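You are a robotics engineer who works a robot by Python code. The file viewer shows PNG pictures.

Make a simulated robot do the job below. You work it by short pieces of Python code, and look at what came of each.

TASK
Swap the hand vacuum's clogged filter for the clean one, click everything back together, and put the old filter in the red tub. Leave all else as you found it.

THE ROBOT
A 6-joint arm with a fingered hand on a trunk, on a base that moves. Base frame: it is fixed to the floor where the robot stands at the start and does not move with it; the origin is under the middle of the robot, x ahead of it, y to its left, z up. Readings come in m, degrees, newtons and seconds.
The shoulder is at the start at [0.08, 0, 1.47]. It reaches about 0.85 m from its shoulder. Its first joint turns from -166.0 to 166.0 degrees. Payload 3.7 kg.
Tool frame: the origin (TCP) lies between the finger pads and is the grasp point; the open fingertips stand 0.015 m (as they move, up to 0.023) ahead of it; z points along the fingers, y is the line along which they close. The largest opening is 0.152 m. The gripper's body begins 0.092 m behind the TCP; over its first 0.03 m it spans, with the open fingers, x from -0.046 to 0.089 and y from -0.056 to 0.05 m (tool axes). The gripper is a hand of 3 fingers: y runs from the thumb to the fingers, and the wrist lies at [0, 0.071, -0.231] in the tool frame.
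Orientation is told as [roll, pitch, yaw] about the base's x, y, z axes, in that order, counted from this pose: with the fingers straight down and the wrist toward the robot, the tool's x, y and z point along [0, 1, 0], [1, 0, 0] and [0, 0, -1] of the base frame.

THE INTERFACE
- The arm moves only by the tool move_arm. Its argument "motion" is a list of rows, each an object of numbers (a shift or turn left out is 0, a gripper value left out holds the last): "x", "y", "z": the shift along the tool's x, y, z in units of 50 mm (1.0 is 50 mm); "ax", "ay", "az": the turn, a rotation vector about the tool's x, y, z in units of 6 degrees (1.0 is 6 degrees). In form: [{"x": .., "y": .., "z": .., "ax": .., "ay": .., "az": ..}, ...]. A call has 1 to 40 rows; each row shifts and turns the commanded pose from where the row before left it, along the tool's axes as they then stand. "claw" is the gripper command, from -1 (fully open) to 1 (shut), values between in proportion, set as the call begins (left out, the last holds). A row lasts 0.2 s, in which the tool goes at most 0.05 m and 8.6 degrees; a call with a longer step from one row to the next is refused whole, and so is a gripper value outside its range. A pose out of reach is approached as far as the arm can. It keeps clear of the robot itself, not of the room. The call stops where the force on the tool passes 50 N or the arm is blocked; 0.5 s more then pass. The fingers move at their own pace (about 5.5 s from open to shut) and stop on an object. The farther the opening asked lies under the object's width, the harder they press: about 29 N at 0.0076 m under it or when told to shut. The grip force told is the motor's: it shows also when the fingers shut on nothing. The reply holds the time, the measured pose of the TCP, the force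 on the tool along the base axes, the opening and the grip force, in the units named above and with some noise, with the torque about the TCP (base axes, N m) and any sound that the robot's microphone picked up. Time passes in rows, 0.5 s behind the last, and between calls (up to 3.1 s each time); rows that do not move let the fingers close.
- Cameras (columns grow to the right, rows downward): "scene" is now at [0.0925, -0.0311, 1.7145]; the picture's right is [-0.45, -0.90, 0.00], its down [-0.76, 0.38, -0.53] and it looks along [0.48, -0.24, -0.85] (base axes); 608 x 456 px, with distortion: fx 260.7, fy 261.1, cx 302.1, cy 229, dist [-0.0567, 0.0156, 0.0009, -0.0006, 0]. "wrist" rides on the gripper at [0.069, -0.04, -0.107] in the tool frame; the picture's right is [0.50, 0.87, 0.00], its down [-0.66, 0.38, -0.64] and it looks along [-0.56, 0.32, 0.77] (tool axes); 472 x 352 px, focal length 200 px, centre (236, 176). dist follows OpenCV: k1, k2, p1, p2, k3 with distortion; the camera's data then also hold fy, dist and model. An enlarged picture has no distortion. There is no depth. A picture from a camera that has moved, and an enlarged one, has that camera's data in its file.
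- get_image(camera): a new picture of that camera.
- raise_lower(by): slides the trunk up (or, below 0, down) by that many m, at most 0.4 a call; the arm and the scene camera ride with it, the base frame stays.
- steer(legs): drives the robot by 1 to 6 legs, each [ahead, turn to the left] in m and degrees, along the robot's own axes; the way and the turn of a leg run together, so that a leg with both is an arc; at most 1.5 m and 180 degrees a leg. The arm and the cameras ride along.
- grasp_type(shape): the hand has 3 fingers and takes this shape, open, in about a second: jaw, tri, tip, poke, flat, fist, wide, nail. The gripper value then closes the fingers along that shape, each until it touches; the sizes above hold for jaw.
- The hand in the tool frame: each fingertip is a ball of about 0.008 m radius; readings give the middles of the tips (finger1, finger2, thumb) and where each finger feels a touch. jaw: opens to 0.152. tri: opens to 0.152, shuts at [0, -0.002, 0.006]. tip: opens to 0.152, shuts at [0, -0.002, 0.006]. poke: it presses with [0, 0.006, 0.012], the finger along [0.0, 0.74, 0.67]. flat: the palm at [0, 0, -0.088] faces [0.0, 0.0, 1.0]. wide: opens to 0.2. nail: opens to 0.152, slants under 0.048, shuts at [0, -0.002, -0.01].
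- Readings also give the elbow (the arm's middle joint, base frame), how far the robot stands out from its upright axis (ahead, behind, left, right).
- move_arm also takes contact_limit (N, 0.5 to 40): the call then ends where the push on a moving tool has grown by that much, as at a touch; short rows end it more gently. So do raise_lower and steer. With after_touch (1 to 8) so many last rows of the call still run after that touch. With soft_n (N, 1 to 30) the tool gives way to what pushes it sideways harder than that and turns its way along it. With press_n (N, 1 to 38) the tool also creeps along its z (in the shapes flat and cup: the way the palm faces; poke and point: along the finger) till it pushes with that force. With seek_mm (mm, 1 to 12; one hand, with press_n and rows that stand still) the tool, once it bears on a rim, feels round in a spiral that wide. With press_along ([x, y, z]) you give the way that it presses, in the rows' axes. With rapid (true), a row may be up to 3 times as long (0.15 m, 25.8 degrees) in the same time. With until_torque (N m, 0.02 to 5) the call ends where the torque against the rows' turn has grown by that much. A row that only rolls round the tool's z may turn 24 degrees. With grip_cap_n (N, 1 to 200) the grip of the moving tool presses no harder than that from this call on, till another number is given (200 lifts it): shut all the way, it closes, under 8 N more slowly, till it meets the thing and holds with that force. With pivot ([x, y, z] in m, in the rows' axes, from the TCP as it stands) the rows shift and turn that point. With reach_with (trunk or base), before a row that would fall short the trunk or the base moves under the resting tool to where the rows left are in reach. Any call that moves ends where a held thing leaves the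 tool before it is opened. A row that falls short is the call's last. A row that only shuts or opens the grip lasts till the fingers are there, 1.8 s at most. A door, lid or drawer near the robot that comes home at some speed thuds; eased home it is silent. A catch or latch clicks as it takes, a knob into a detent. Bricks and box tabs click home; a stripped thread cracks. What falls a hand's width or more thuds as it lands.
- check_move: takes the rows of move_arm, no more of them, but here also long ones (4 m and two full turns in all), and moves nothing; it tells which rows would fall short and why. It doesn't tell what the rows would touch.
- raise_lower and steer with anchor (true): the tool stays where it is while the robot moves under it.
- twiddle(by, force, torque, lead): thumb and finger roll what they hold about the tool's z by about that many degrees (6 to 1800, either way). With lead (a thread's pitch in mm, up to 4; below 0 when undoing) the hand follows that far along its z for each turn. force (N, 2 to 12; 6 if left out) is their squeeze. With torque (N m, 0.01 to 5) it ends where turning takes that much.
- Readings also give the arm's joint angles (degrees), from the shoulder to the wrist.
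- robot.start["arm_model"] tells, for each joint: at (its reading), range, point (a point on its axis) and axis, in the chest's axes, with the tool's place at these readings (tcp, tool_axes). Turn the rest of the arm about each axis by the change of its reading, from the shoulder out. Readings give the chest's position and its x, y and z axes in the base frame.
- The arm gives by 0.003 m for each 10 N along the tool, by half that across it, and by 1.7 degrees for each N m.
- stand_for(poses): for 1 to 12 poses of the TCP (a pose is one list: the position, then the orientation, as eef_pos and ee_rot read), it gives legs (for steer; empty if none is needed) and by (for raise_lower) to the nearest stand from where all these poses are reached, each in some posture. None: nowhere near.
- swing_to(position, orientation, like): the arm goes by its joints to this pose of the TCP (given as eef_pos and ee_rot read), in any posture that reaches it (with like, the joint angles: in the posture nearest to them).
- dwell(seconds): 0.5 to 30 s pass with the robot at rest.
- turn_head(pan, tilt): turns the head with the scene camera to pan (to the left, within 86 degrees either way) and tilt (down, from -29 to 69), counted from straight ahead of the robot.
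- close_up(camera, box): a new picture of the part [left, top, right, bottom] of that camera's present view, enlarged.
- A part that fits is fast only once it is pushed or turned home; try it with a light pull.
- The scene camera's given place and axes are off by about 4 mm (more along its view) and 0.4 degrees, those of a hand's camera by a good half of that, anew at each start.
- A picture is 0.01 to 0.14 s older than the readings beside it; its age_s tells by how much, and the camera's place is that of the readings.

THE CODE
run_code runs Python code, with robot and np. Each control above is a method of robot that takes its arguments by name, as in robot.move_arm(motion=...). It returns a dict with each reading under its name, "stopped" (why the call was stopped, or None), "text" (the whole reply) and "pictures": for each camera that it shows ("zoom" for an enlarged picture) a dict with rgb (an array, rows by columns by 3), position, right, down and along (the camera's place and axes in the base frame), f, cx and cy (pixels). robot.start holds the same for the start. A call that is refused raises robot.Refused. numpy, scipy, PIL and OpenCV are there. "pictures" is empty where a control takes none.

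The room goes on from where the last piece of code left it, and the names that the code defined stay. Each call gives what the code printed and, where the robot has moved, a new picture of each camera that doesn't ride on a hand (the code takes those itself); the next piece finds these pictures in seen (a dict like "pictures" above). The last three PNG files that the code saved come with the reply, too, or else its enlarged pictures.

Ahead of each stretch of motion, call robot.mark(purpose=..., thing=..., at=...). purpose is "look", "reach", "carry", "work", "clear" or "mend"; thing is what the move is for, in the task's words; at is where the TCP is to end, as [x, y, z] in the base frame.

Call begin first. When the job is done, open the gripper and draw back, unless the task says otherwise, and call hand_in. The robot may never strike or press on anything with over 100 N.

Request:
begin()

```text
The code runs in /workdir/runs/start0.
t: 0.0
eef_pos: [0.3291, 0.0102, 0.7989]
ee_rot: [-0.1, 0.1, -0.1]
ft_force: [-0.9, 0.1, -0.1]
moment: [-0.03, -0.01, 0.0]
gripper_width: 0.1517
grasp_force: 0.0
shape: jaw
fingertips: [[0.0737, 0.0417, 0.0061], [-0.0728, 0.0422, 0.0056], [0.0, -0.0839, 0.0066]]
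joint angles: [-1.7, 7.4, 0.0, 66.4, 1.2, -113.7, 1.8]
elbow: [0.1613, 0.0019, 1.1333]
trunk travel left (down, up): [-0.83, 0.01]
robot x, y, heading: [0.0012, 0.0047, 0.1]
stands out: [0.452, 0.268, 0.304, 0.304]
chest position: [-0.0001, 0.0002, 1.4701]
chest axes: [[1.0, 0.0, 0.0], [0.0, 1.0, 0.0], [0.0, 0.0, 1.0]]
head pan, tilt: [-26.5, 57.8]
at 0 s; pictures: scene
```

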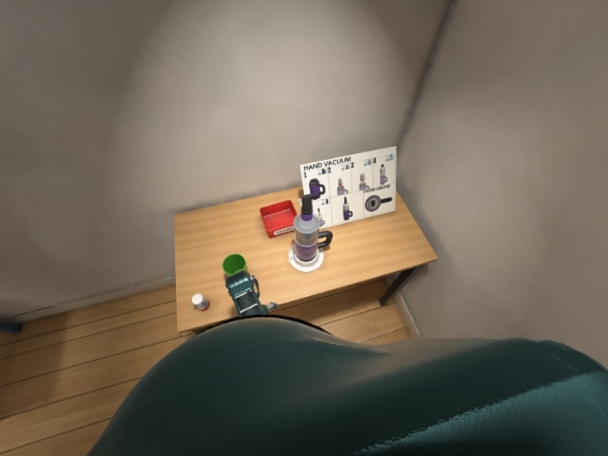

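```python
from PIL import Image
import cv2
print(robot.start.keys())
print({k:v for k,v in robot.start.items() if k not in('pictures','text')})
p=robot.start['pictures']['scene']
print({k:v for k,v in p.items() if k!='rgb'})
def save(p,name,s=1):
    im=Image.fromarray(p['rgb'].astype(np.uint8))
    if s!=1: im=im.resize((int(im.width*s),int(im.height*s)),Image.LANCZOS)
    im.save(name)
def cu(cam,box,name=None,s=1):
    r=robot.close_up(camera=cam,box=box)
    p=r['pictures']['zoom']
    if name: save(p,name,s)
    return p
z1=cu('scene',[295,140,405,230],'a.png',2)
z2=cu('scene',[255,180,355,280],'b.png',2)
z3=cu('scene',[165,160,445,345],'c.png',2)
print({k:v for k,v in z1.items() if k!='rgb'},z1['rgb'].shape)
```

```text
dict_keys(['stopped', 'text', 't', 'eef_pos', 'ee_rot', 'ft_force', 'moment', 'gripper_width', 'grasp_force', 'shape', 'fingertips', 'joint angles', 'elbow', 'trunk travel left (down, up)', 'robot x, y, heading', 'stands out', 'chest position', 'chest axes', 'head pan, tilt', 'pictures', 'arm_model'])
{'stopped': None, 't': 0.0, 'eef_pos': [0.3291, 0.0102, 0.7989], 'ee_rot': [-0.1, 0.1, -0.1], 'ft_force': [-0.9, 0.1, -0.1], 'moment': [-0.03, -0.01, 0.0], 'gripper_width': 0.1517, 'grasp_force': 0.0, 'shape': 'jaw', 'fingertips': [[0.0737, 0.0417, 0.0061], [-0.0728, 0.0422, 0.0056], [0.0, -0.0839, 0.0066]], 'joint angles': [-1.7, 7.4, 0.0, 66.4, 1.2, -113.7, 1.8], 'elbow': [0.1613, 0.0019, 1.1333], 'trunk travel left (down, up)': [-0.83, 0.01], 'robot x, y, heading': [0.0012, 0.0047, 0.1], 'stands out': [0.452, 0.268, 0.304, 0.304], 'chest position': [-0.0001, 0.0002, 1.4701], 'chest axes': [[1.0, 0.0, 0.0], [0.0, 1.0, 0.0], [0.0, 0.0, 1.0]], 'head pan, tilt': [-26.5, 57.8], 'arm_model': {'at': [-1.66, 7.41, 0.0, 66.36, 1.2, -113.73, 1.77], 'range':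 [[-164.0, 164.0], [-66.0, 124.0], [0.0, 0.0], [2.0, 147.0], [-164.0, 164.0], [-115.0, 55.0], [-172.0, 172.0]], 'point': [[0.08, 0.0, 0.0983], [0.08, 0.0, 0.0001], [0.0932, 0.0004, -0.1015], [0.1587, 0.0023, -0.3339], [0.2293, 0.0043, -0.391], [0.4001, 0.0093, -0.4407], [0.3551, 0.0093, -0.4943]], 'axis': [[0.0, 0.0, -1.0], [0.029, -0.9996, 0.0], [0.0, 0.0, 0.0], [0.029, -0.9996, 0.0], [0.9597, 0.0279, -0.2796], [0.0231, -0.9995, -0.0201], [-0.6426, 0.0006, -0.7662]], 'slides': [False, False, False, False, False, False, False], 'tcp': [0.3294, 0.0094, -0.6713], 'tool_axes': [[0.0005, 1.0, 0.0003], [1.0, -0.0005, 0.0002], [0.0002, 0.0003, -1.0]]}}
{'position': array([ 0.0925, -0.0311,  1.7145]), 'right': array([-0.4455, -0.8953,  0.    ]), 'down': array([-0.7576,  0.377 , -0.5329]), 'along': array([ 0.4771, -0.2374, -0.8462]), 'f': 260.7, 'cx': 302.1, 'cy': 229.0, 'fy': 261.1, 'dist': array([-0.0567,  0.0156,  0.0009, -0.0006,  0.    ]), 'model': 'radial', 'age_s': 0.04}
{'position': array([ 0.0925, -0.0311,  1.7145]), 'right': array([-0.4455, -0.8953,  0.    ]), 'down': array([-0.7576,  0.377 , -0.5329]), 'along': array([ 0.4771, -0.2374, -0.8462]), 'f': 1296.2, 'cx': 61.5, 'cy': 449.2, 'age_s': 0.04} (454, 608, 3)
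at 0 s; pictures: a.png, b.png, c.png
```

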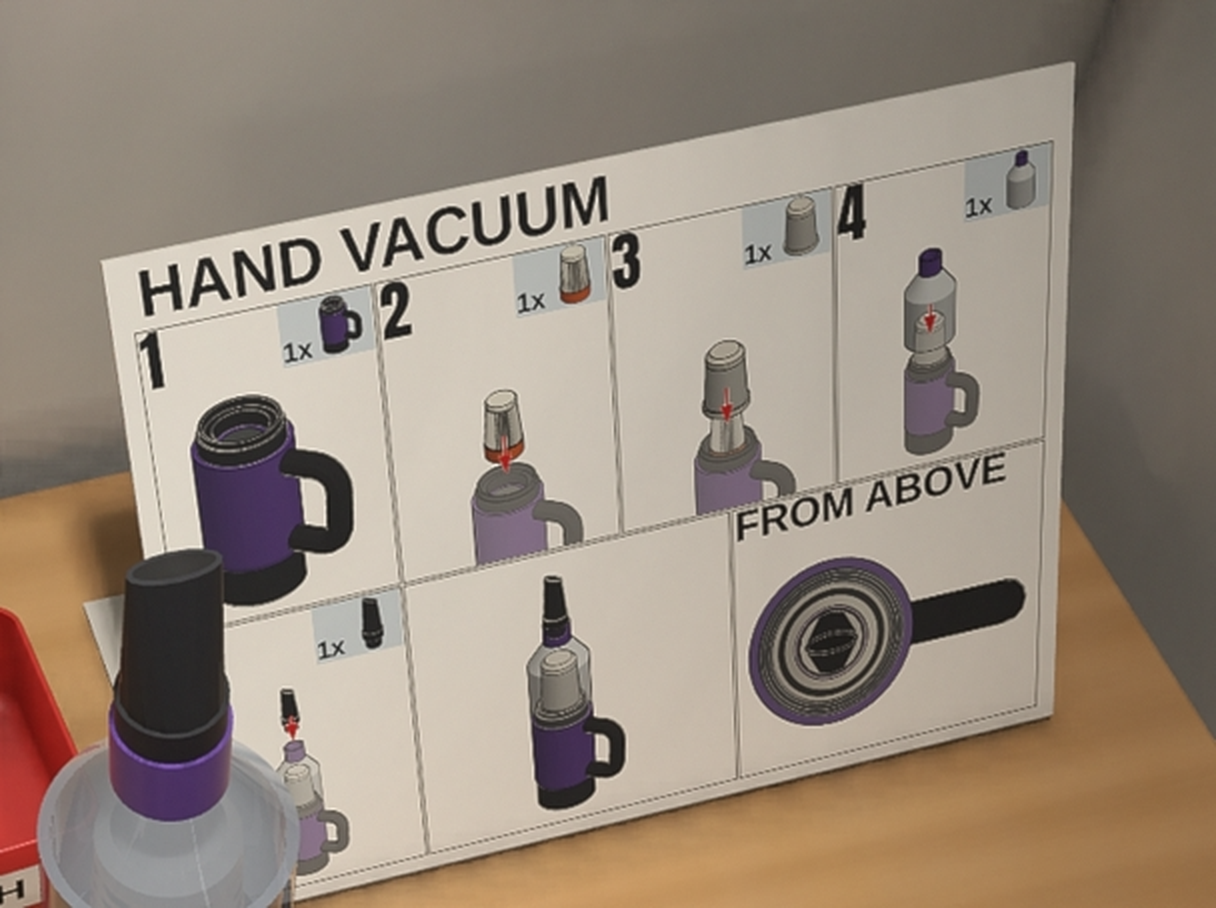

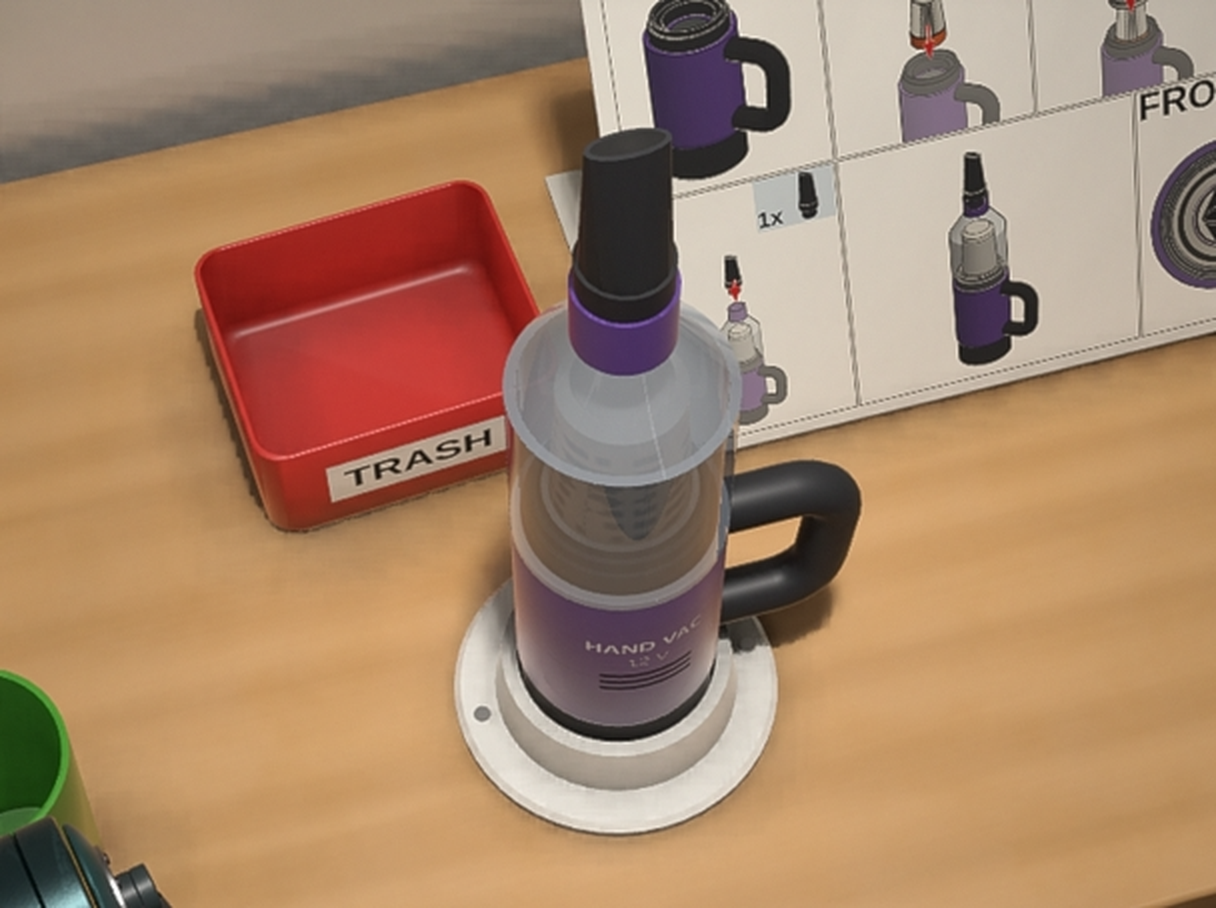

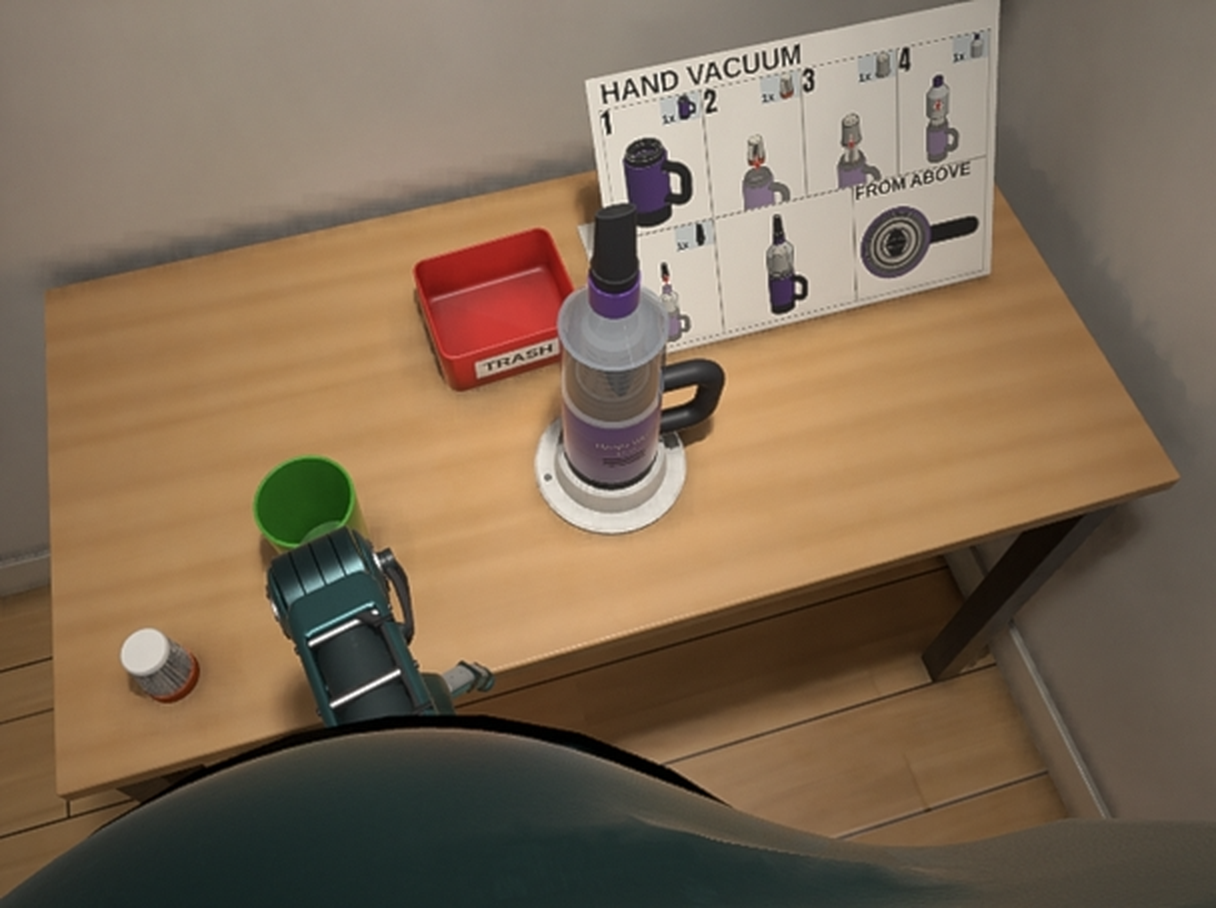

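```python
z=cu('scene',[322,160,378,202],'a.png',2)
z=cu('scene',[355,142,411,184],'b.png',2)
r=robot.get_image(camera='wrist'); w0=r['pictures']['wrist']; save(w0,'c.png',2.5)
print({k:v for k,v in w0.items() if k!='rgb'})
```

```text
{'position': array([0.2884, 0.0799, 0.9041]), 'right': array([ 8.662e-01,  4.998e-01, -5.000e-04]), 'down': array([ 0.3827, -0.6626,  0.6438]), 'along': array([ 0.3214, -0.5578, -0.7652]), 'f': 199.6, 'cx': 236.0, 'cy': 176.0, 'age_s': 0.047}
at 0 s; pictures: a.png, b.png, c.png
```

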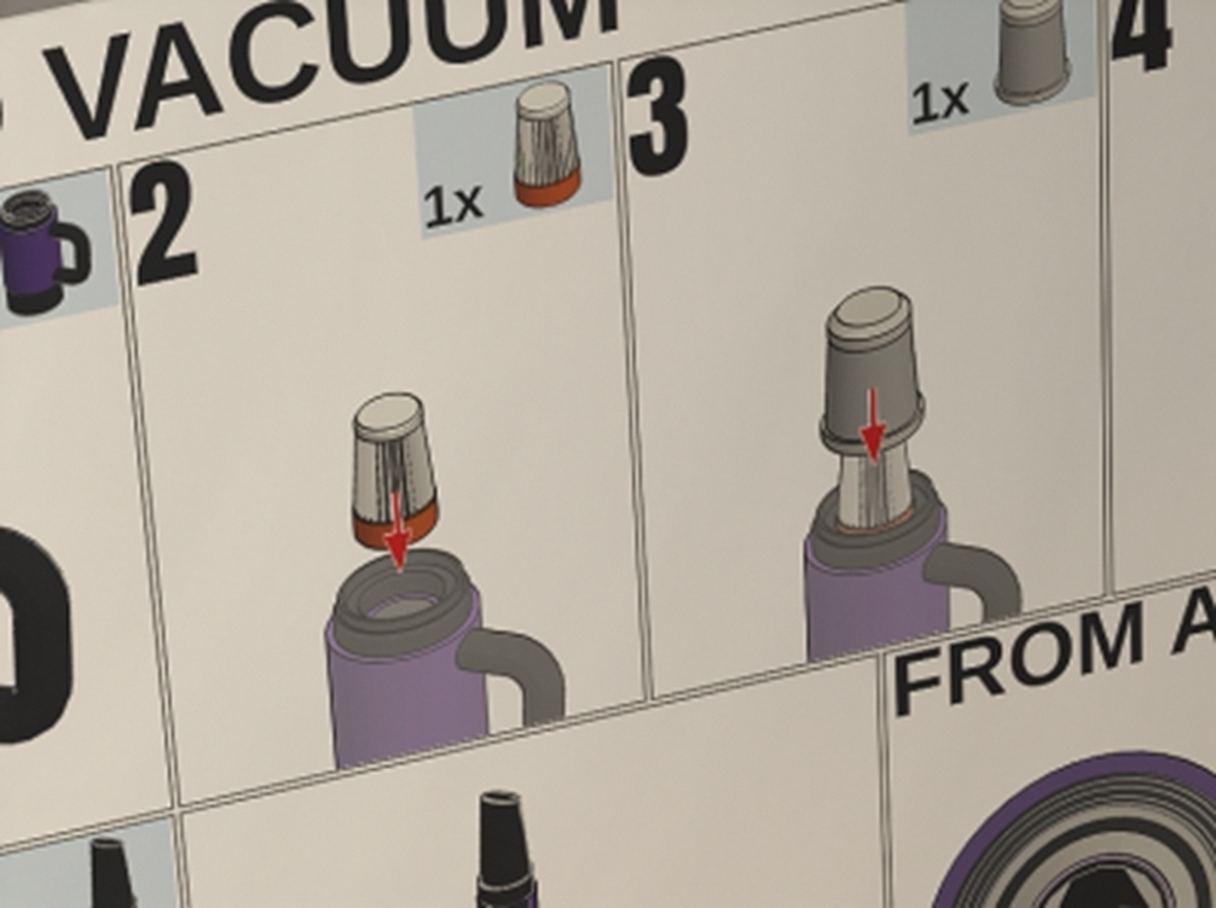

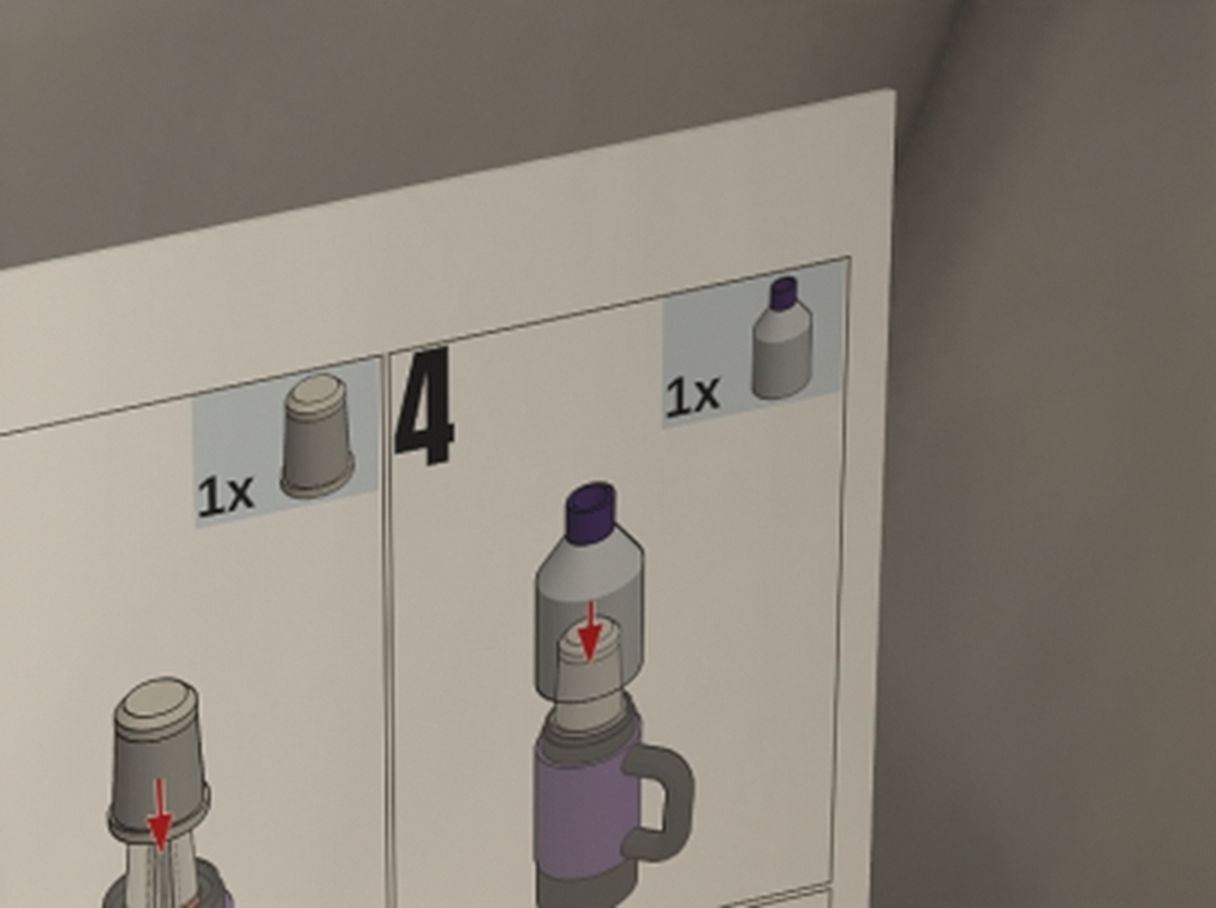

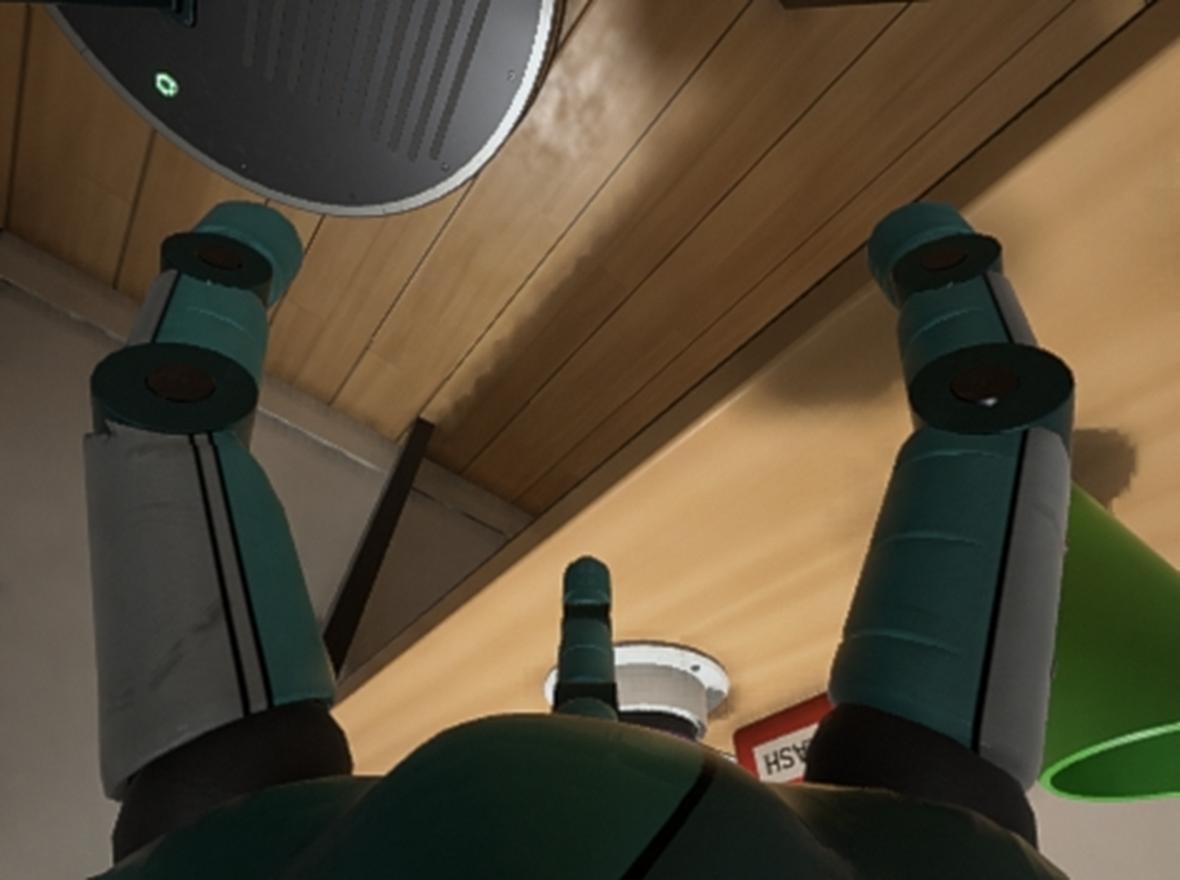

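```python
def ray(p,u,v):
    if 'dist' in p and p.get('dist') is not None:
        K=np.array([[p['f'],0,p['cx']],[0,p.get('fy',p['f']),p['cy']],[0,0,1]])
        x,y=cv2.undistortPoints(np.array([[[u,v]]],float),K,np.array(p['dist'])).ravel()
    else:
        x=(u-p['cx'])/p['f']; y=(v-p['cy'])/p.get('fy',p['f'])
    d=np.array(p['along'])+x*np.array(p['right'])+y*np.array(p['down'])
    return np.array(p['position']),d/np.linalg.norm(d)
def onz(p,u,v,z):
    o,d=ray(p,u,v); return o+d*(z-o[2])/d[2]
def proj(p,P):
    P=np.atleast_2d(P)-np.array(p['position'])
    z=P@np.array(p['along']); x=P@np.array(p['right'])/z; y=P@np.array(p['down'])/z
    if p.get('dist') is not None:
        k1,k2,p1,p2,k3=p['dist']; r2=x*x+y*y; f=1+k1*r2+k2*r2**2+k3*r2**3
        x,y=x*f+2*p1*x*y+p2*(r2+2*x*x), y*f+p1*(r2+2*y*y)+2*p2*x*y
    return np.c_[p['cx']+p['f']*x,p['cy']+p.get('fy',p['f'])*y]
def tri(rs):
    A=np.zeros((3,3));b=np.zeros(3)
    for o,d in rs:
        M=np.eye(3)-np.outer(d,d);A+=M;b+=M@o
    P=np.linalg.solve(A,b)
    return P,[float(np.linalg.norm(np.cross(P-o,d))) for o,d in rs]
wz=cu('wrist',[205,235,345,340],'a.png',2.5)
print(wz['rgb'].shape)
sz=cu('scene',[280,232,336,274],'b.png',2)
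fz=cu('scene',[172,280,228,322],'c.png',2)
```

```text
(352, 472, 3)
at 0 s; pictures: a.png, b.png, c.png
```

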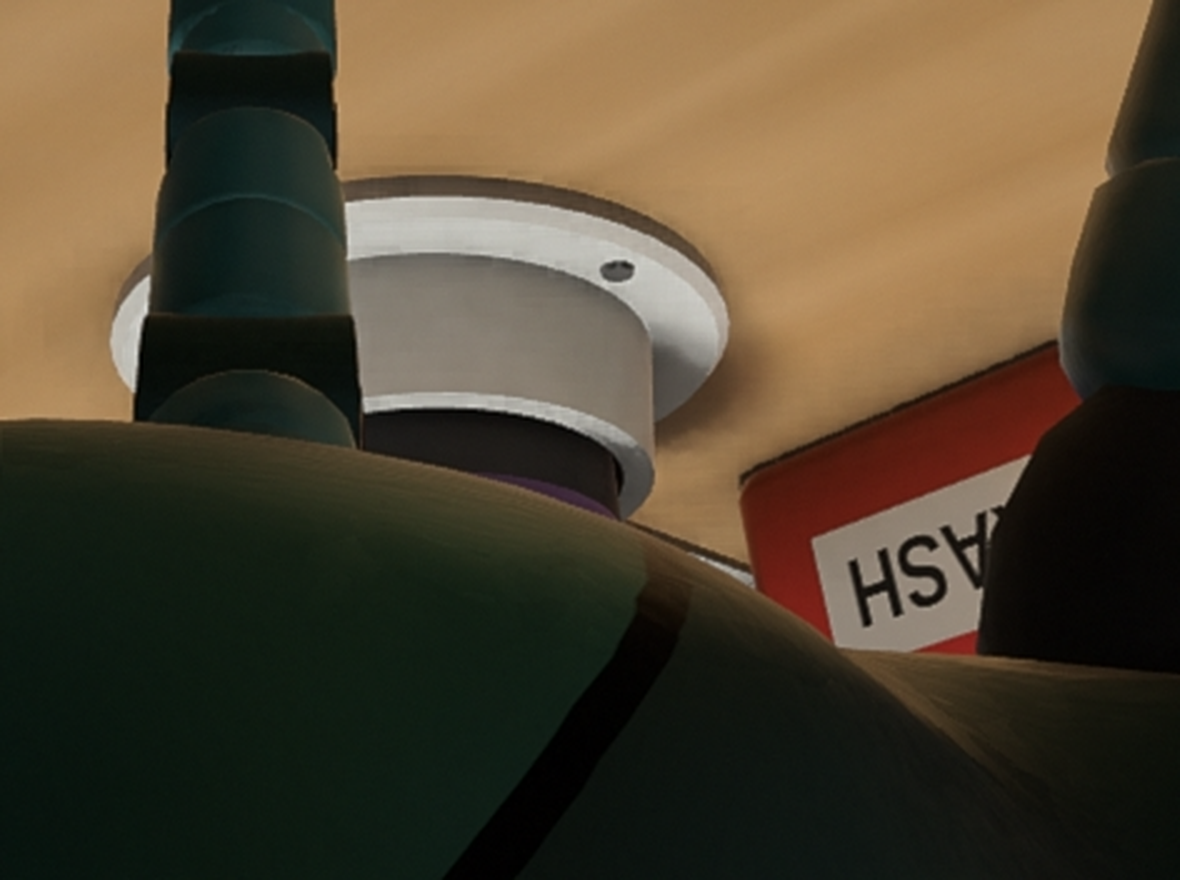

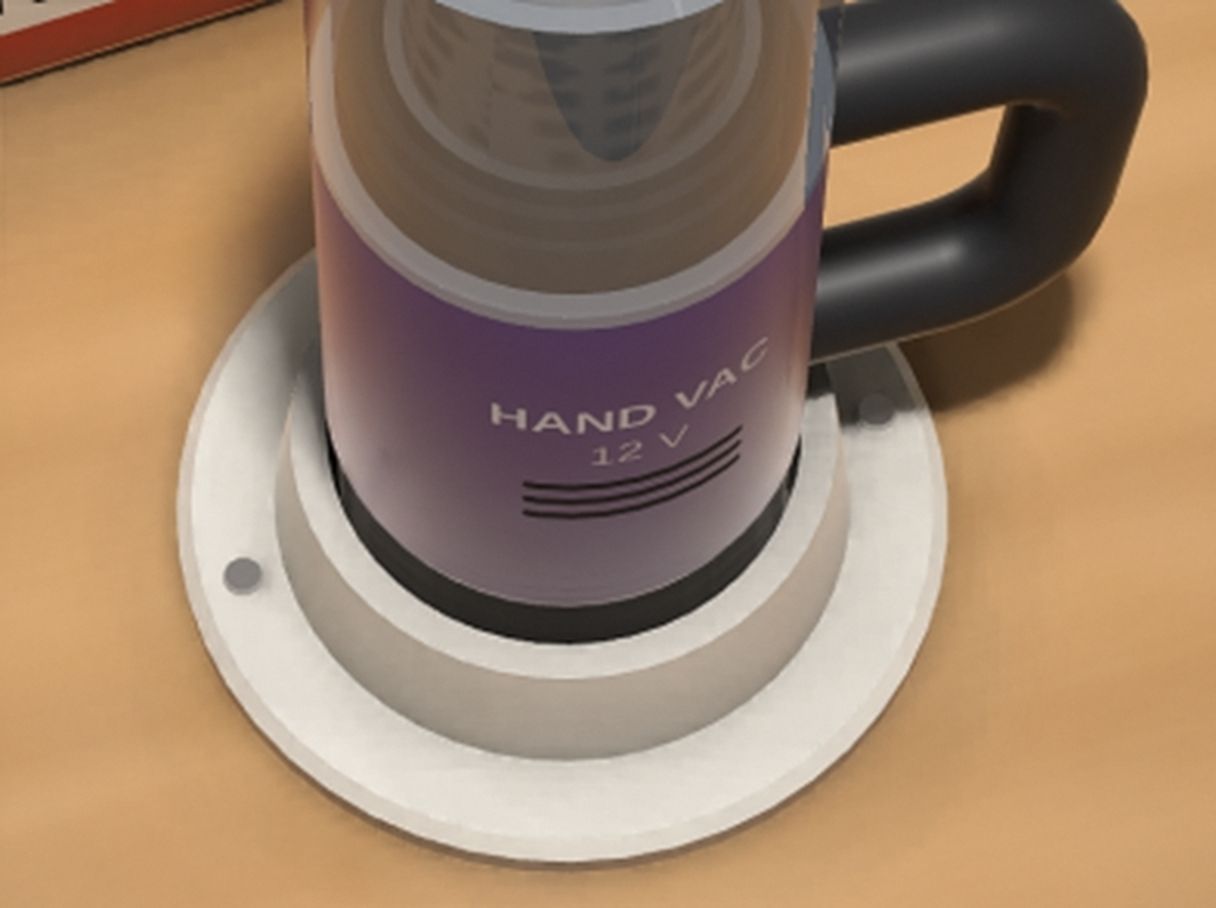

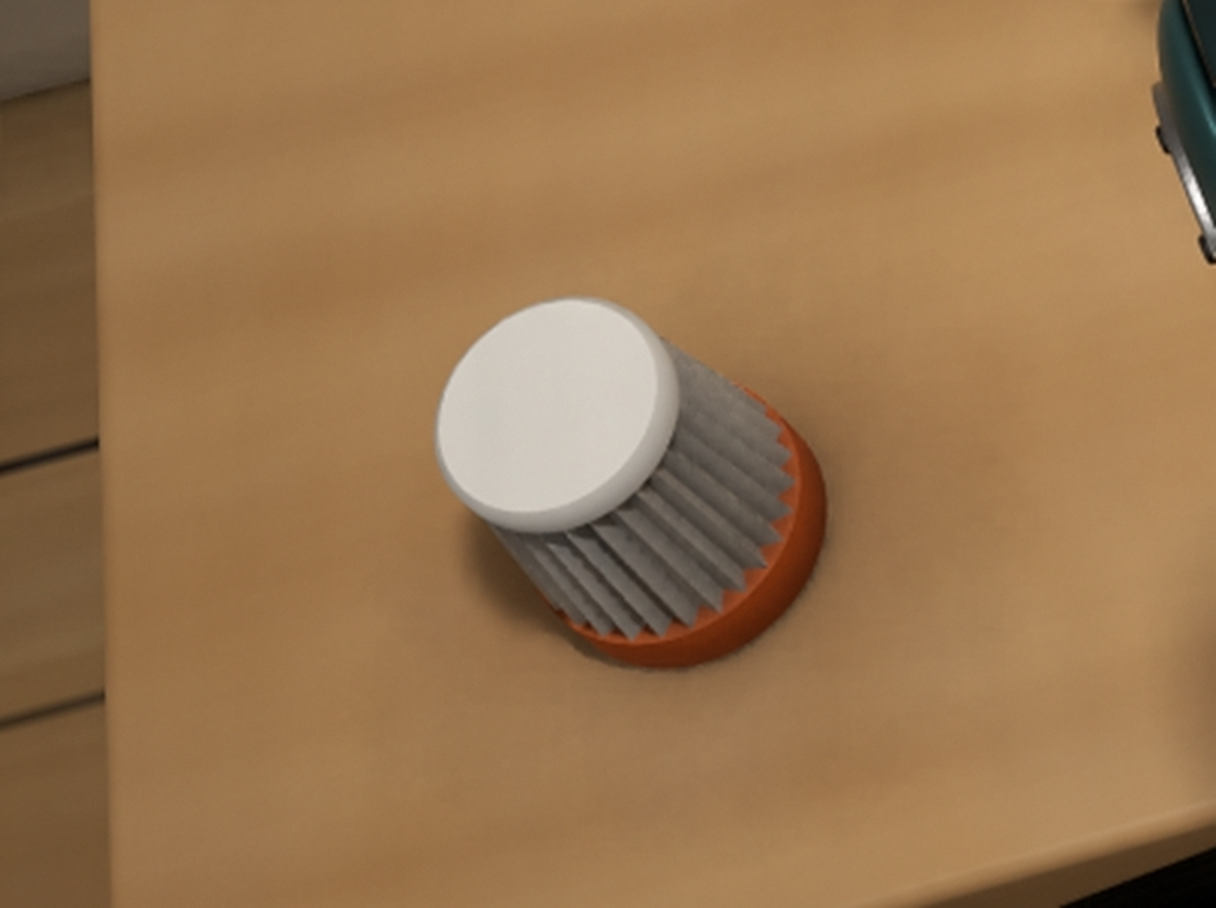

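```python
def px(u,v,s): return ((u+.5)/s-.5,(v+.5)/s-.5)
P,e=tri([ray(wz,*px(617,271,2.5)),ray(sz,*px(242,576,2))]);print('screw',P,e)
# H letter corner of label
P2,e=tri([ray(wz,*px(811,538,2.5)),ray(z2,*px(507,449,2))]);print('label',P2,e)
for zt in (P[2]-0.007,):
    print('table z',zt)
    for n,(u,v) in dict(FL=(57,795),BL=(47,291),FR=(1178,478),cup=(318,530),filt=(171,677),tubFL=(455,390),cardR=(990,273),cardL=(670,349)).items():
        print(n,onz(z3,*px(u,v,2),zt).round(3))
print('screw2',onz(sz,*px(876,409,2),P[2]),onz(sz,*px(242,576,2),P[2]))
```

```text
screw [ 0.53905959 -0.2007709   0.72920523] [0.0013531682494936298, 0.0013531682494937007]
label [ 0.65482718 -0.27033079  0.74352769] [0.0001726139182436022, 0.0001726139182434729]
table z 0.7222052301213178
FL [0.458 0.296 0.722]
BL [0.992 0.194 0.722]
FR [ 0.263 -0.761  0.722]
cup [0.59  0.019 0.722]
filt [0.513 0.183 0.722]
tubFL [ 0.675 -0.159  0.722]
cardR [ 0.55  -0.75   0.722]
cardL [ 0.62  -0.383  0.722]
screw2 [ 0.51514057 -0.32809655  0.72920523] [ 0.53782504 -0.20145205  0.72920523]
at 0 s; pictures: none, as the robot has not moved
```

```python
tz=cu('scene',[270,188,346,245],'a.png',2)
cz=cu('scene',[330,190,376,225],'b.png',2)
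cz2=cu('scene',[358,186,402,219],'c.png',2)
```

```text
at 0 s; pictures: a.png, b.png, c.png
```

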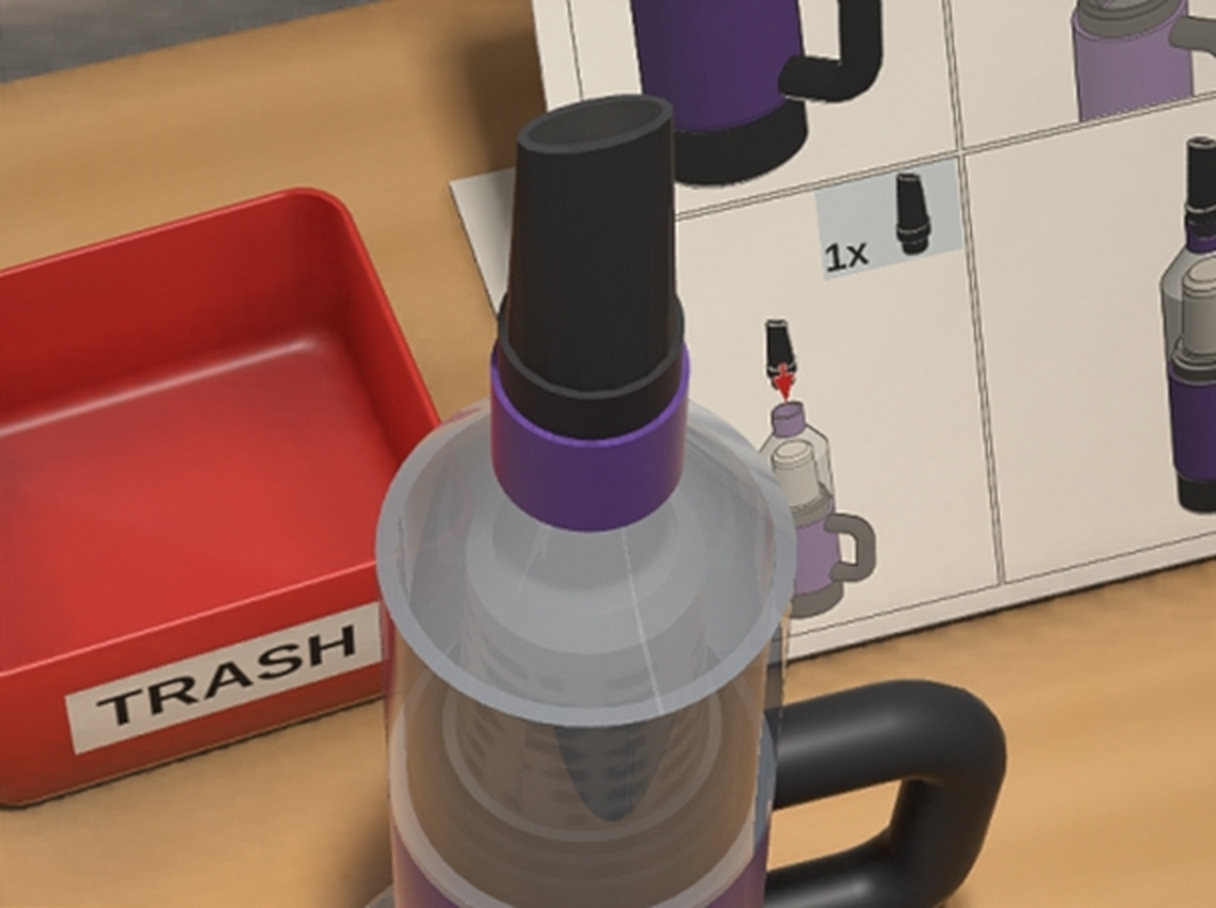

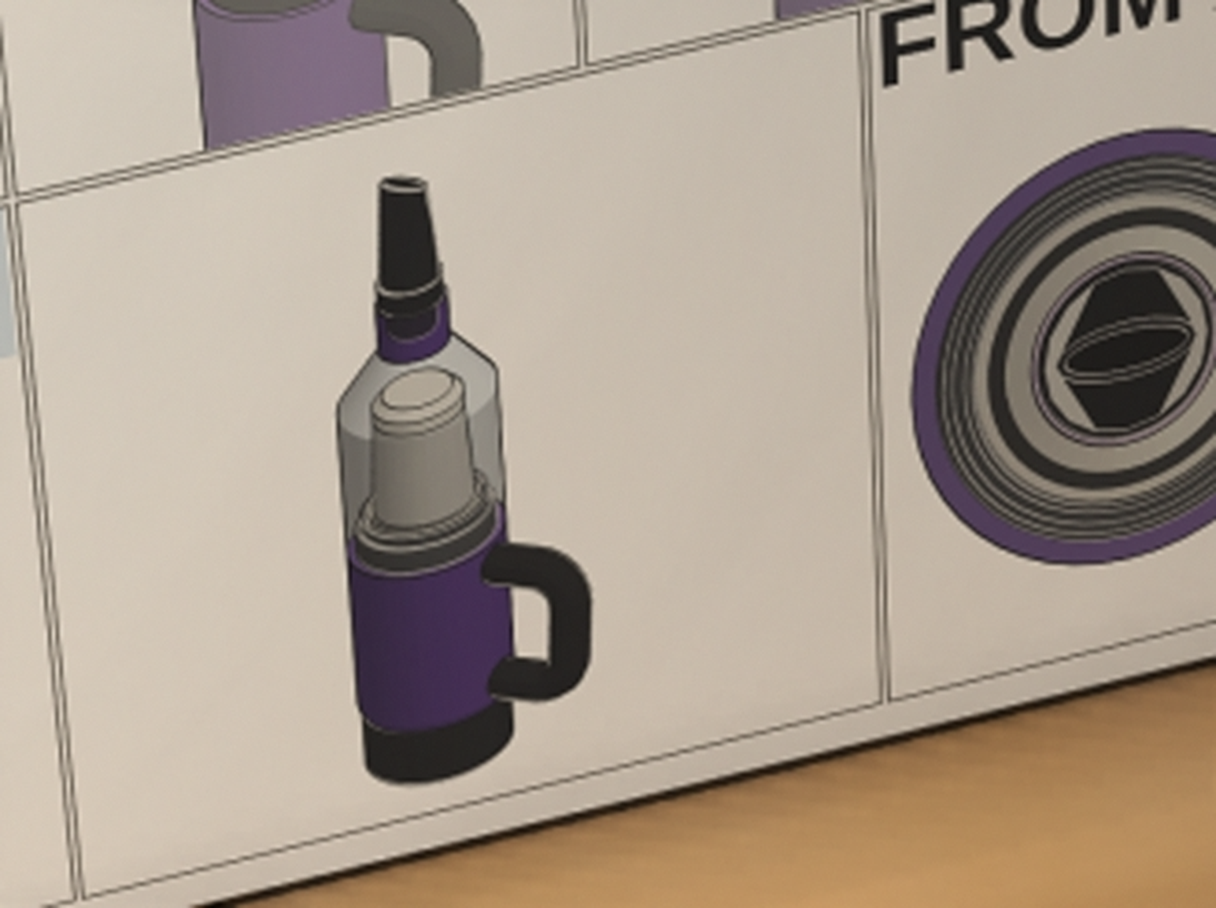

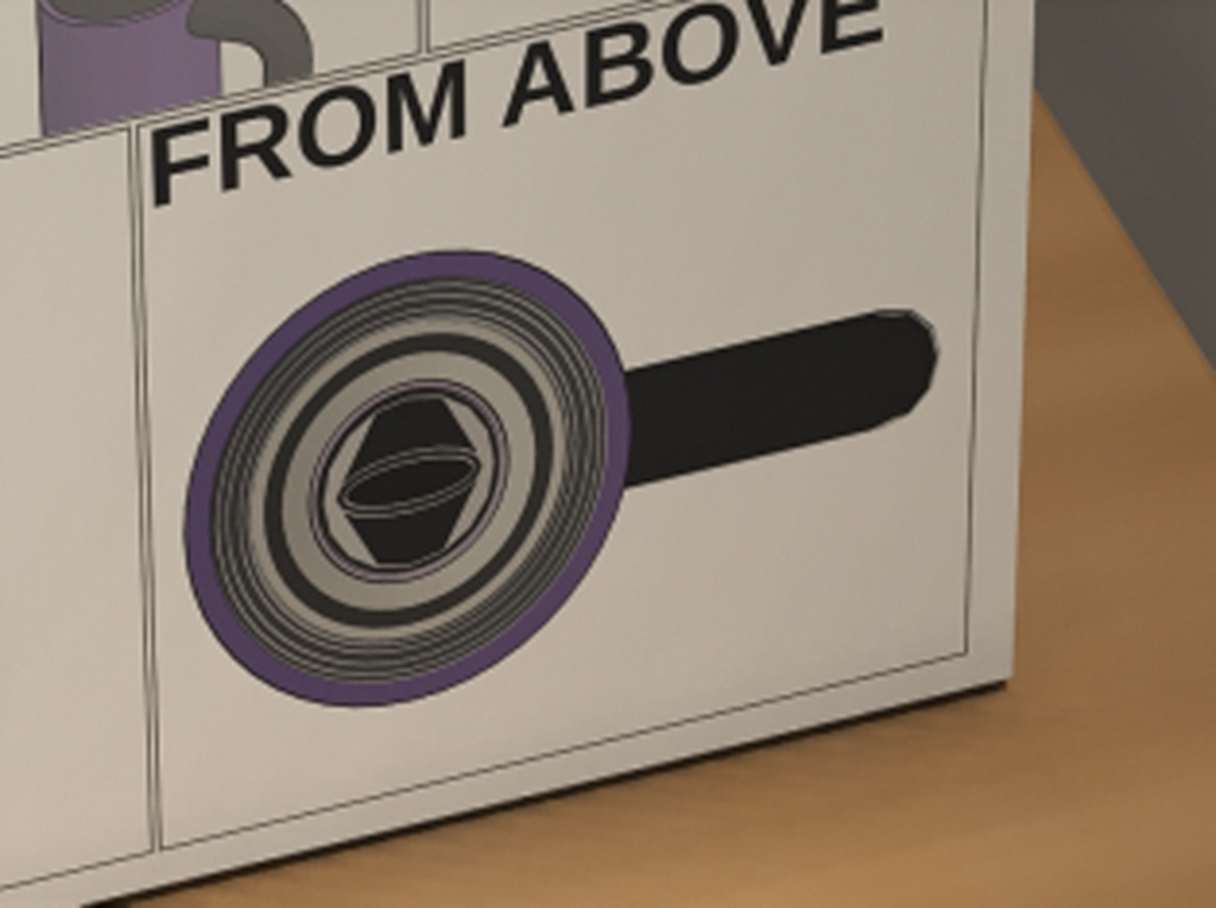

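```python
from scipy.optimize import least_squares
def circ_res(p,pts,s,c,z,r):
    return np.array([np.linalg.norm(onz(p,*px(u,v,s),z)[:2]-c)-r for u,v in pts])
def fit_zr(p,pts,s,c,z0=0.9):
    f=least_squares(lambda a:circ_res(p,pts,s,c,a[0],a[1]),[z0,0.03]); return f.x.round(4),np.abs(f.fun).max().round(4)
def fit_cr(p,pts,s,z):
    c0=np.mean([onz(p,*px(u,v,s),z)[:2] for u,v in pts],0)
    f=least_squares(lambda a:circ_res(p,pts,s,a[:2],z,a[2]),[*c0,0.03]); return f.x.round(4),np.abs(f.fun).max().round(4)
print('flange',fit_cr(sz,[(178,510),(947,520),(565,861),(290,750),(840,745),(230,350)],2,0.727))
C=np.array([0.5265,-0.2648])
print('dock ring base',fit_zr(sz,[(276,510),(850,510),(565,759)],2,C,0.73))
print('dock ring top',fit_zr(sz,[(286,420),(838,420),(565,679)],2,C,0.75))
print('purple bottom',fit_zr(sz,[(565,606),(340,470),(790,468)],2,C,0.77))
print('bin bottom',fit_zr(sz,[(572,329),(330,200),(815,190),(450,303)],2,C,0.85))
print('bin shoulder',fit_zr(tz,[(377,550),(797,550),(590,726),(450,680)],2,C,0.95))
print('neck bottom',fit_zr(tz,[(492,455),(685,455),(590,532)],2,C,1.0))
print('neck top',fit_zr(tz,[(491,368),(690,368),(590,444)],2,C,1.0))
print('nozzle collar',fit_zr(tz,[(499,325),(684,325),(590,398)],2,C,1.0))
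print('nozzle top',fit_zr(tz,[(519,142),(672,107)],2,C,1.1))
print('shroud top',fit_zr(tz,[(467,560),(706,560),(588,653)],2,C,.95))
print('filter base',fit_cr(fz,[(826,510),(800,590),(740,645),(660,667),(600,648)],2,0.722))
for z in (0.77,0.78,0.79,0.8):
    print('filter top',z,fit_cr(fz,[(438,430),(470,350),(570,299),(640,335),(657,390),(610,475),(520,512),(460,485)],2,z))
```

```text
flange (array([ 0.5254, -0.2644,  0.0741]), np.float64(0.001))
dock ring base (array([0.7283, 0.0558]), np.float64(0.0002))
dock ring top (array([0.757 , 0.0525]), np.float64(0.0003))
purple bottom (array([0.773 , 0.0453]), np.float64(0.0002))
bin bottom (array([0.8808, 0.0456]), np.float64(0.0006))
bin shoulder (array([0.9757, 0.0448]), np.float64(0.0003))
neck bottom (array([1.0107, 0.0199]), np.float64(0.0005))
neck top (array([0.9461, 0.064 ]), np.float64(0.0166))
nozzle collar (array([0.9678, 0.0601]), np.float64(0.0155))
nozzle top (array([1.1135, 0.0151]), np.float64(0.0))
shroud top (array([0.9734, 0.0256]), np.float64(0.0004))
filter base (array([0.513 , 0.1819, 0.024 ]), np.float64(0.0001))
filter top 0.77 (array([0.5257, 0.1882, 0.0185]), np.float64(0.0002))
filter top 0.78 (array([0.5211, 0.1859, 0.0184]), np.float64(0.0002))
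filter top 0.79 (array([0.5166, 0.1835, 0.0182]), np.float64(0.0002))
filter top 0.8 (array([0.512 , 0.1812, 0.018 ]), np.float64(0.0002))
at 0 s; pictures: none, as the robot has not moved
```

```python
print('neck top',fit_zr(tz,[(491,368),(690,368),(590,444)],2,C,1.05))
print('nozzle collar',fit_zr(tz,[(499,325),(684,325),(590,398)],2,C,1.06))
for z in (0.80,0.82,0.84,0.86):
    print('cup rim',z,fit_cr(z3,[(254,505),(312,456),(357,497),(280,547),(275,470)],2,z))
print('cup rim wrist',[onz(w0,*px(1042,782,2.5),z).round(3) for z in (0.8,0.82,0.84,0.86)])
for z in (0.77,0.78):
    print('tub',[onz(z2,*px(u,v,2),z).round(3) for u,v in [(190,258),(478,174),(262,468)]])
print('tub bottom FL',onz(z2,*px(275,537,2),0.722))
from scipy.spatial.transform import Rotation as Rot
R0=np.array([[0,1,0],[1,0,0],[0,0,-1.]]).T
def R_from_rpy(rpy): return Rot.from_euler('xyz',rpy,degrees=True).as_matrix()@R0
def rpy_from_R(R): return Rot.from_matrix(R@R0.T).as_euler('xyz',degrees=True)
am=robot.start['arm_model']
def fk(q):
    R=np.eye(3);t=np.zeros(3);pts=[]
    for a0,pt,ax,qi in zip(am['at'],am['point'],am['axis'],q):
        pt=np.array(pt);ax=np.array(ax)
        pts.append(R@pt+t)
        if np.linalg.norm(ax)<.5: continue
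        Ri=Rot.from_rotvec(ax/np.linalg.norm(ax)*np.radians(qi-a0)).as_matrix()
        t=R@(pt-Ri@pt)+t;R=R@Ri
    return R@np.array(am['tcp'])+t,R@np.array(am['tool_axes']).T,np.array(pts)
idx=[0,1,3,4,5,6]
lo=np.array([am['range'][i][0] for i in idx]);hi=np.array([am['range'][i][1] for i in idx])
def ik(P,R,q0=None,chest=np.array([0,0,1.47]),head=0):
    Rc=Rot.from_euler('z',head,degrees=True).as_matrix()
    P=Rc.T@(np.array(P)-chest);R=Rc.T@R
    q0=np.array(am['at'] if q0 is None else q0,float)
    def f(x):
        q=np.zeros(7);q[idx]=x
        p,r,_=fk(q)
        return np.r_[p-P,0.3*Rot.from_matrix(r@R.T).as_rotvec()]
    s=least_squares(f,np.clip(q0[idx],lo+.01,hi-.01),bounds=(lo,hi),x_scale=50)
    q=np.zeros(7);q[idx]=s.x
    return q,np.linalg.norm(s.fun)
for yaw in (0,-30,30,90,-90,180):
  for z in (0.78,0.95,1.03,1.15,1.25):
    q,e=ik([*C,z],R_from_rpy([0,0,yaw]));print(yaw,z,q.round(0),round(e,4))
```

```text
neck top (array([1.0418, 0.0199]), np.float64(0.0006))
nozzle collar (array([1.055 , 0.0183]), np.float64(0.0006))
cup rim 0.8 (array([0.5814, 0.0164, 0.0461]), np.float64(0.0004))
cup rim 0.82 (array([0.5707, 0.0153, 0.0451]), np.float64(0.0004))
cup rim 0.84 (array([0.56  , 0.0143, 0.0441]), np.float64(0.0003))
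cup rim 0.86 (array([0.5493, 0.0132, 0.0431]), np.float64(0.0003))
cup rim wrist [array([ 0.726, -0.099,  0.8  ]), array([ 0.642, -0.065,  0.82 ]), array([ 0.558, -0.03 ,  0.84 ]), array([0.474, 0.004, 0.86 ])]
tub [array([ 0.811, -0.171,  0.77 ]), array([ 0.795, -0.322,  0.77 ]), array([ 0.681, -0.156,  0.77 ])]
tub [array([ 0.803, -0.17 ,  0.78 ]), array([ 0.788, -0.319,  0.78 ]), array([ 0.675, -0.155,  0.78 ])]
tub bottom FL [ 0.67176423 -0.15332004  0.722     ]
0 0.78 [ 27.  44.   0.  13. -17. -83. -21.] 0.1096
0 0.95 [  27.   57.    0.   13.  -18. -103.  -26.] 0.0331
0 1.03 [  27.   64.    0.   13.  -19. -112.  -29.] 0.0082
0 1.15 [  28.   79.    0.    2.  -19. -115.  -32.] 0.027
0 1.25 [  29.   87.    0.    2.  -21. -115.  -37.] 0.0826
-30 0.78 [ 31.  44.   0.  13.  -0. -86.  -0.] 0.1146
-30 0.95 [  31.   58.    0.   13.   -0. -107.   -1.] 0.0392
-30 1.03 [  31.   65.    0.   11.   -0. -115.   -1.] 0.0147
-30 1.15 [  31.   78.    0.    2.   -0. -115.   -1.] 0.0477
-30 1.25 [  31.   85.    0.    2.   -1. -115.   -1.] 0.109
30 0.78 [ 25.  43.   0.  13. -32. -74. -41.] 0.0959
30 0.95 [ 24.  56.   0.  13. -32. -93. -49.] 0.0165
30 1.03 [  24.   54.    0.   36.  -34. -112.  -61.] 0.0
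30 1.15 [  24.   74.    0.   15.  -35. -115.  -62.] 0.0334
30 1.25 [  25.   89.    0.    2.  -35. -115.  -65.] 0.0396
90 0.78 [ 24.  40.   0.  13. -54. -44. -76.] 0.0555
90 0.95 [  23.   35.    0.   56.  -37.  -76. -109.] 0.0
90 1.03 [  23.   36.    0.   72.  -36.  -90. -119.] 0.0
90 1.15 [  23.   43.    0.   85.  -38. -106. -132.] 0.0
90 1.25 [  23.   54.    0.   87.  -41. -115. -140.] 0.0055
-90 0.78 [ 36.  43.   0.  13.  32. -74.  40.] 0.0966
-90 0.95 [ 37.  57.   0.  13.  31. -94.  48.] 0.0174
-90 1.03 [  37.   54.    0.   35.   34. -112.   60.] 0.0
-90 1.15 [  37.   80.    0.    2.   33. -109.   57.] 0.0301
-90 1.25 [  36.   89.    0.    2.   35. -115.   64.] 0.0401
180 0.78 [ 35.  38.   0.  13.  56. -25.  99.] 0.0396
180 0.95 [ 35.  29.   0.  67.  24. -64. 140.] 0.0
180 1.03 [ 35.  31.   0.  82.  22. -79. 147.] 0.0
180 1.15 [ 35.  39.   0.  93.  22. -98. 155.] 0.0
180 1.25 [  35.   51.    0.   96.   23. -111.  160.] 0.0
at 0 s; pictures: none, as the robot has not moved
```

```python
def fast_ik(P,R,chest,head=0):
    # analytic-ish through numeric from good seed
    d=np.array(P[:2])-chest[:2]
    q0=[-(np.degrees(np.arctan2(d[1],d[0]))-head),35,0,70,-25,-80,-130]
    return ik(P,R,q0,chest,head)
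def margin(q): 
    x=q[idx]; m=np.minimum(x-lo,hi-x); m[2]=min(x[2]-18,hi[2]-x[2]); return m.min()
targets={'vacHi':[*C,1.17],'vacLo':[*C,0.94],'filt':[0.513,0.182,0.79],'tub':[0.72,-0.22,0.795],'binpark':[0.45,-0.46,0.88],'shpark':[0.46,-0.11,0.80]}
import time;t0=time.time()
for bx in (0,0.08,0.12):
  for h in (1.36,1.30,1.24):
    ch=np.array([bx,0,h]);out=[]
    for n,P in targets.items():
        ok=[]
        for yaw in (75,90,105,120,135,150):
            q,e=fast_ik(P,R_from_rpy([0,0,yaw]),ch)
            if e<1e-4 and margin(q)>2: ok.append(yaw)
        out.append(f"{n}:{ok}")
    print(bx,h,' '.join(out))
print(time.time()-t0)
```

```text
0 1.36 vacHi:[] vacLo:[75, 90, 105, 120, 135] filt:[90, 105, 120, 135, 150] tub:[] binpark:[75, 90, 105, 120] shpark:[75, 90, 105, 120, 135, 150]
0 1.3 vacHi:[] vacLo:[75, 90, 105, 120, 135] filt:[90, 105, 120, 135, 150] tub:[] binpark:[75, 90, 105, 120] shpark:[75, 90, 105, 120, 135, 150]
0 1.24 vacHi:[] vacLo:[90, 105, 120, 135] filt:[105, 120, 135, 150] tub:[] binpark:[75, 90, 105] shpark:[90, 105, 120, 135, 150]
0.08 1.36 vacHi:[] vacLo:[75, 90, 105, 120] filt:[90, 105, 120, 135, 150] tub:[] binpark:[75, 90, 105] shpark:[75, 90, 105, 120, 135, 150]
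0.08 1.3 vacHi:[] vacLo:[90, 105, 120] filt:[120, 135, 150] tub:[135, 150] binpark:[75, 90, 105] shpark:[75, 90, 105, 120, 135, 150]
0.08 1.24 vacHi:[] vacLo:[105, 120] filt:[135, 150] tub:[105, 120, 135, 150] binpark:[75, 90, 105] shpark:[90, 105, 120, 135]
0.12 1.36 vacHi:[] vacLo:[75, 90, 105, 120] filt:[105, 120, 135, 150] tub:[135, 150] binpark:[75, 90, 105] shpark:[75, 90, 105, 120, 135, 150]
0.12 1.3 vacHi:[] vacLo:[90, 105, 120] filt:[120, 135, 150] tub:[105, 120, 135, 150] binpark:[75, 90, 105] shpark:[75, 90, 105, 120, 135]
0.12 1.24 vacHi:[] vacLo:[120] filt:[135, 150] tub:[75, 90, 105, 120, 135] binpark:[75, 90, 105] shpark:[105, 120, 135]
9.778623104095459
at 0 s; pictures: none, as the robot has not moved
```

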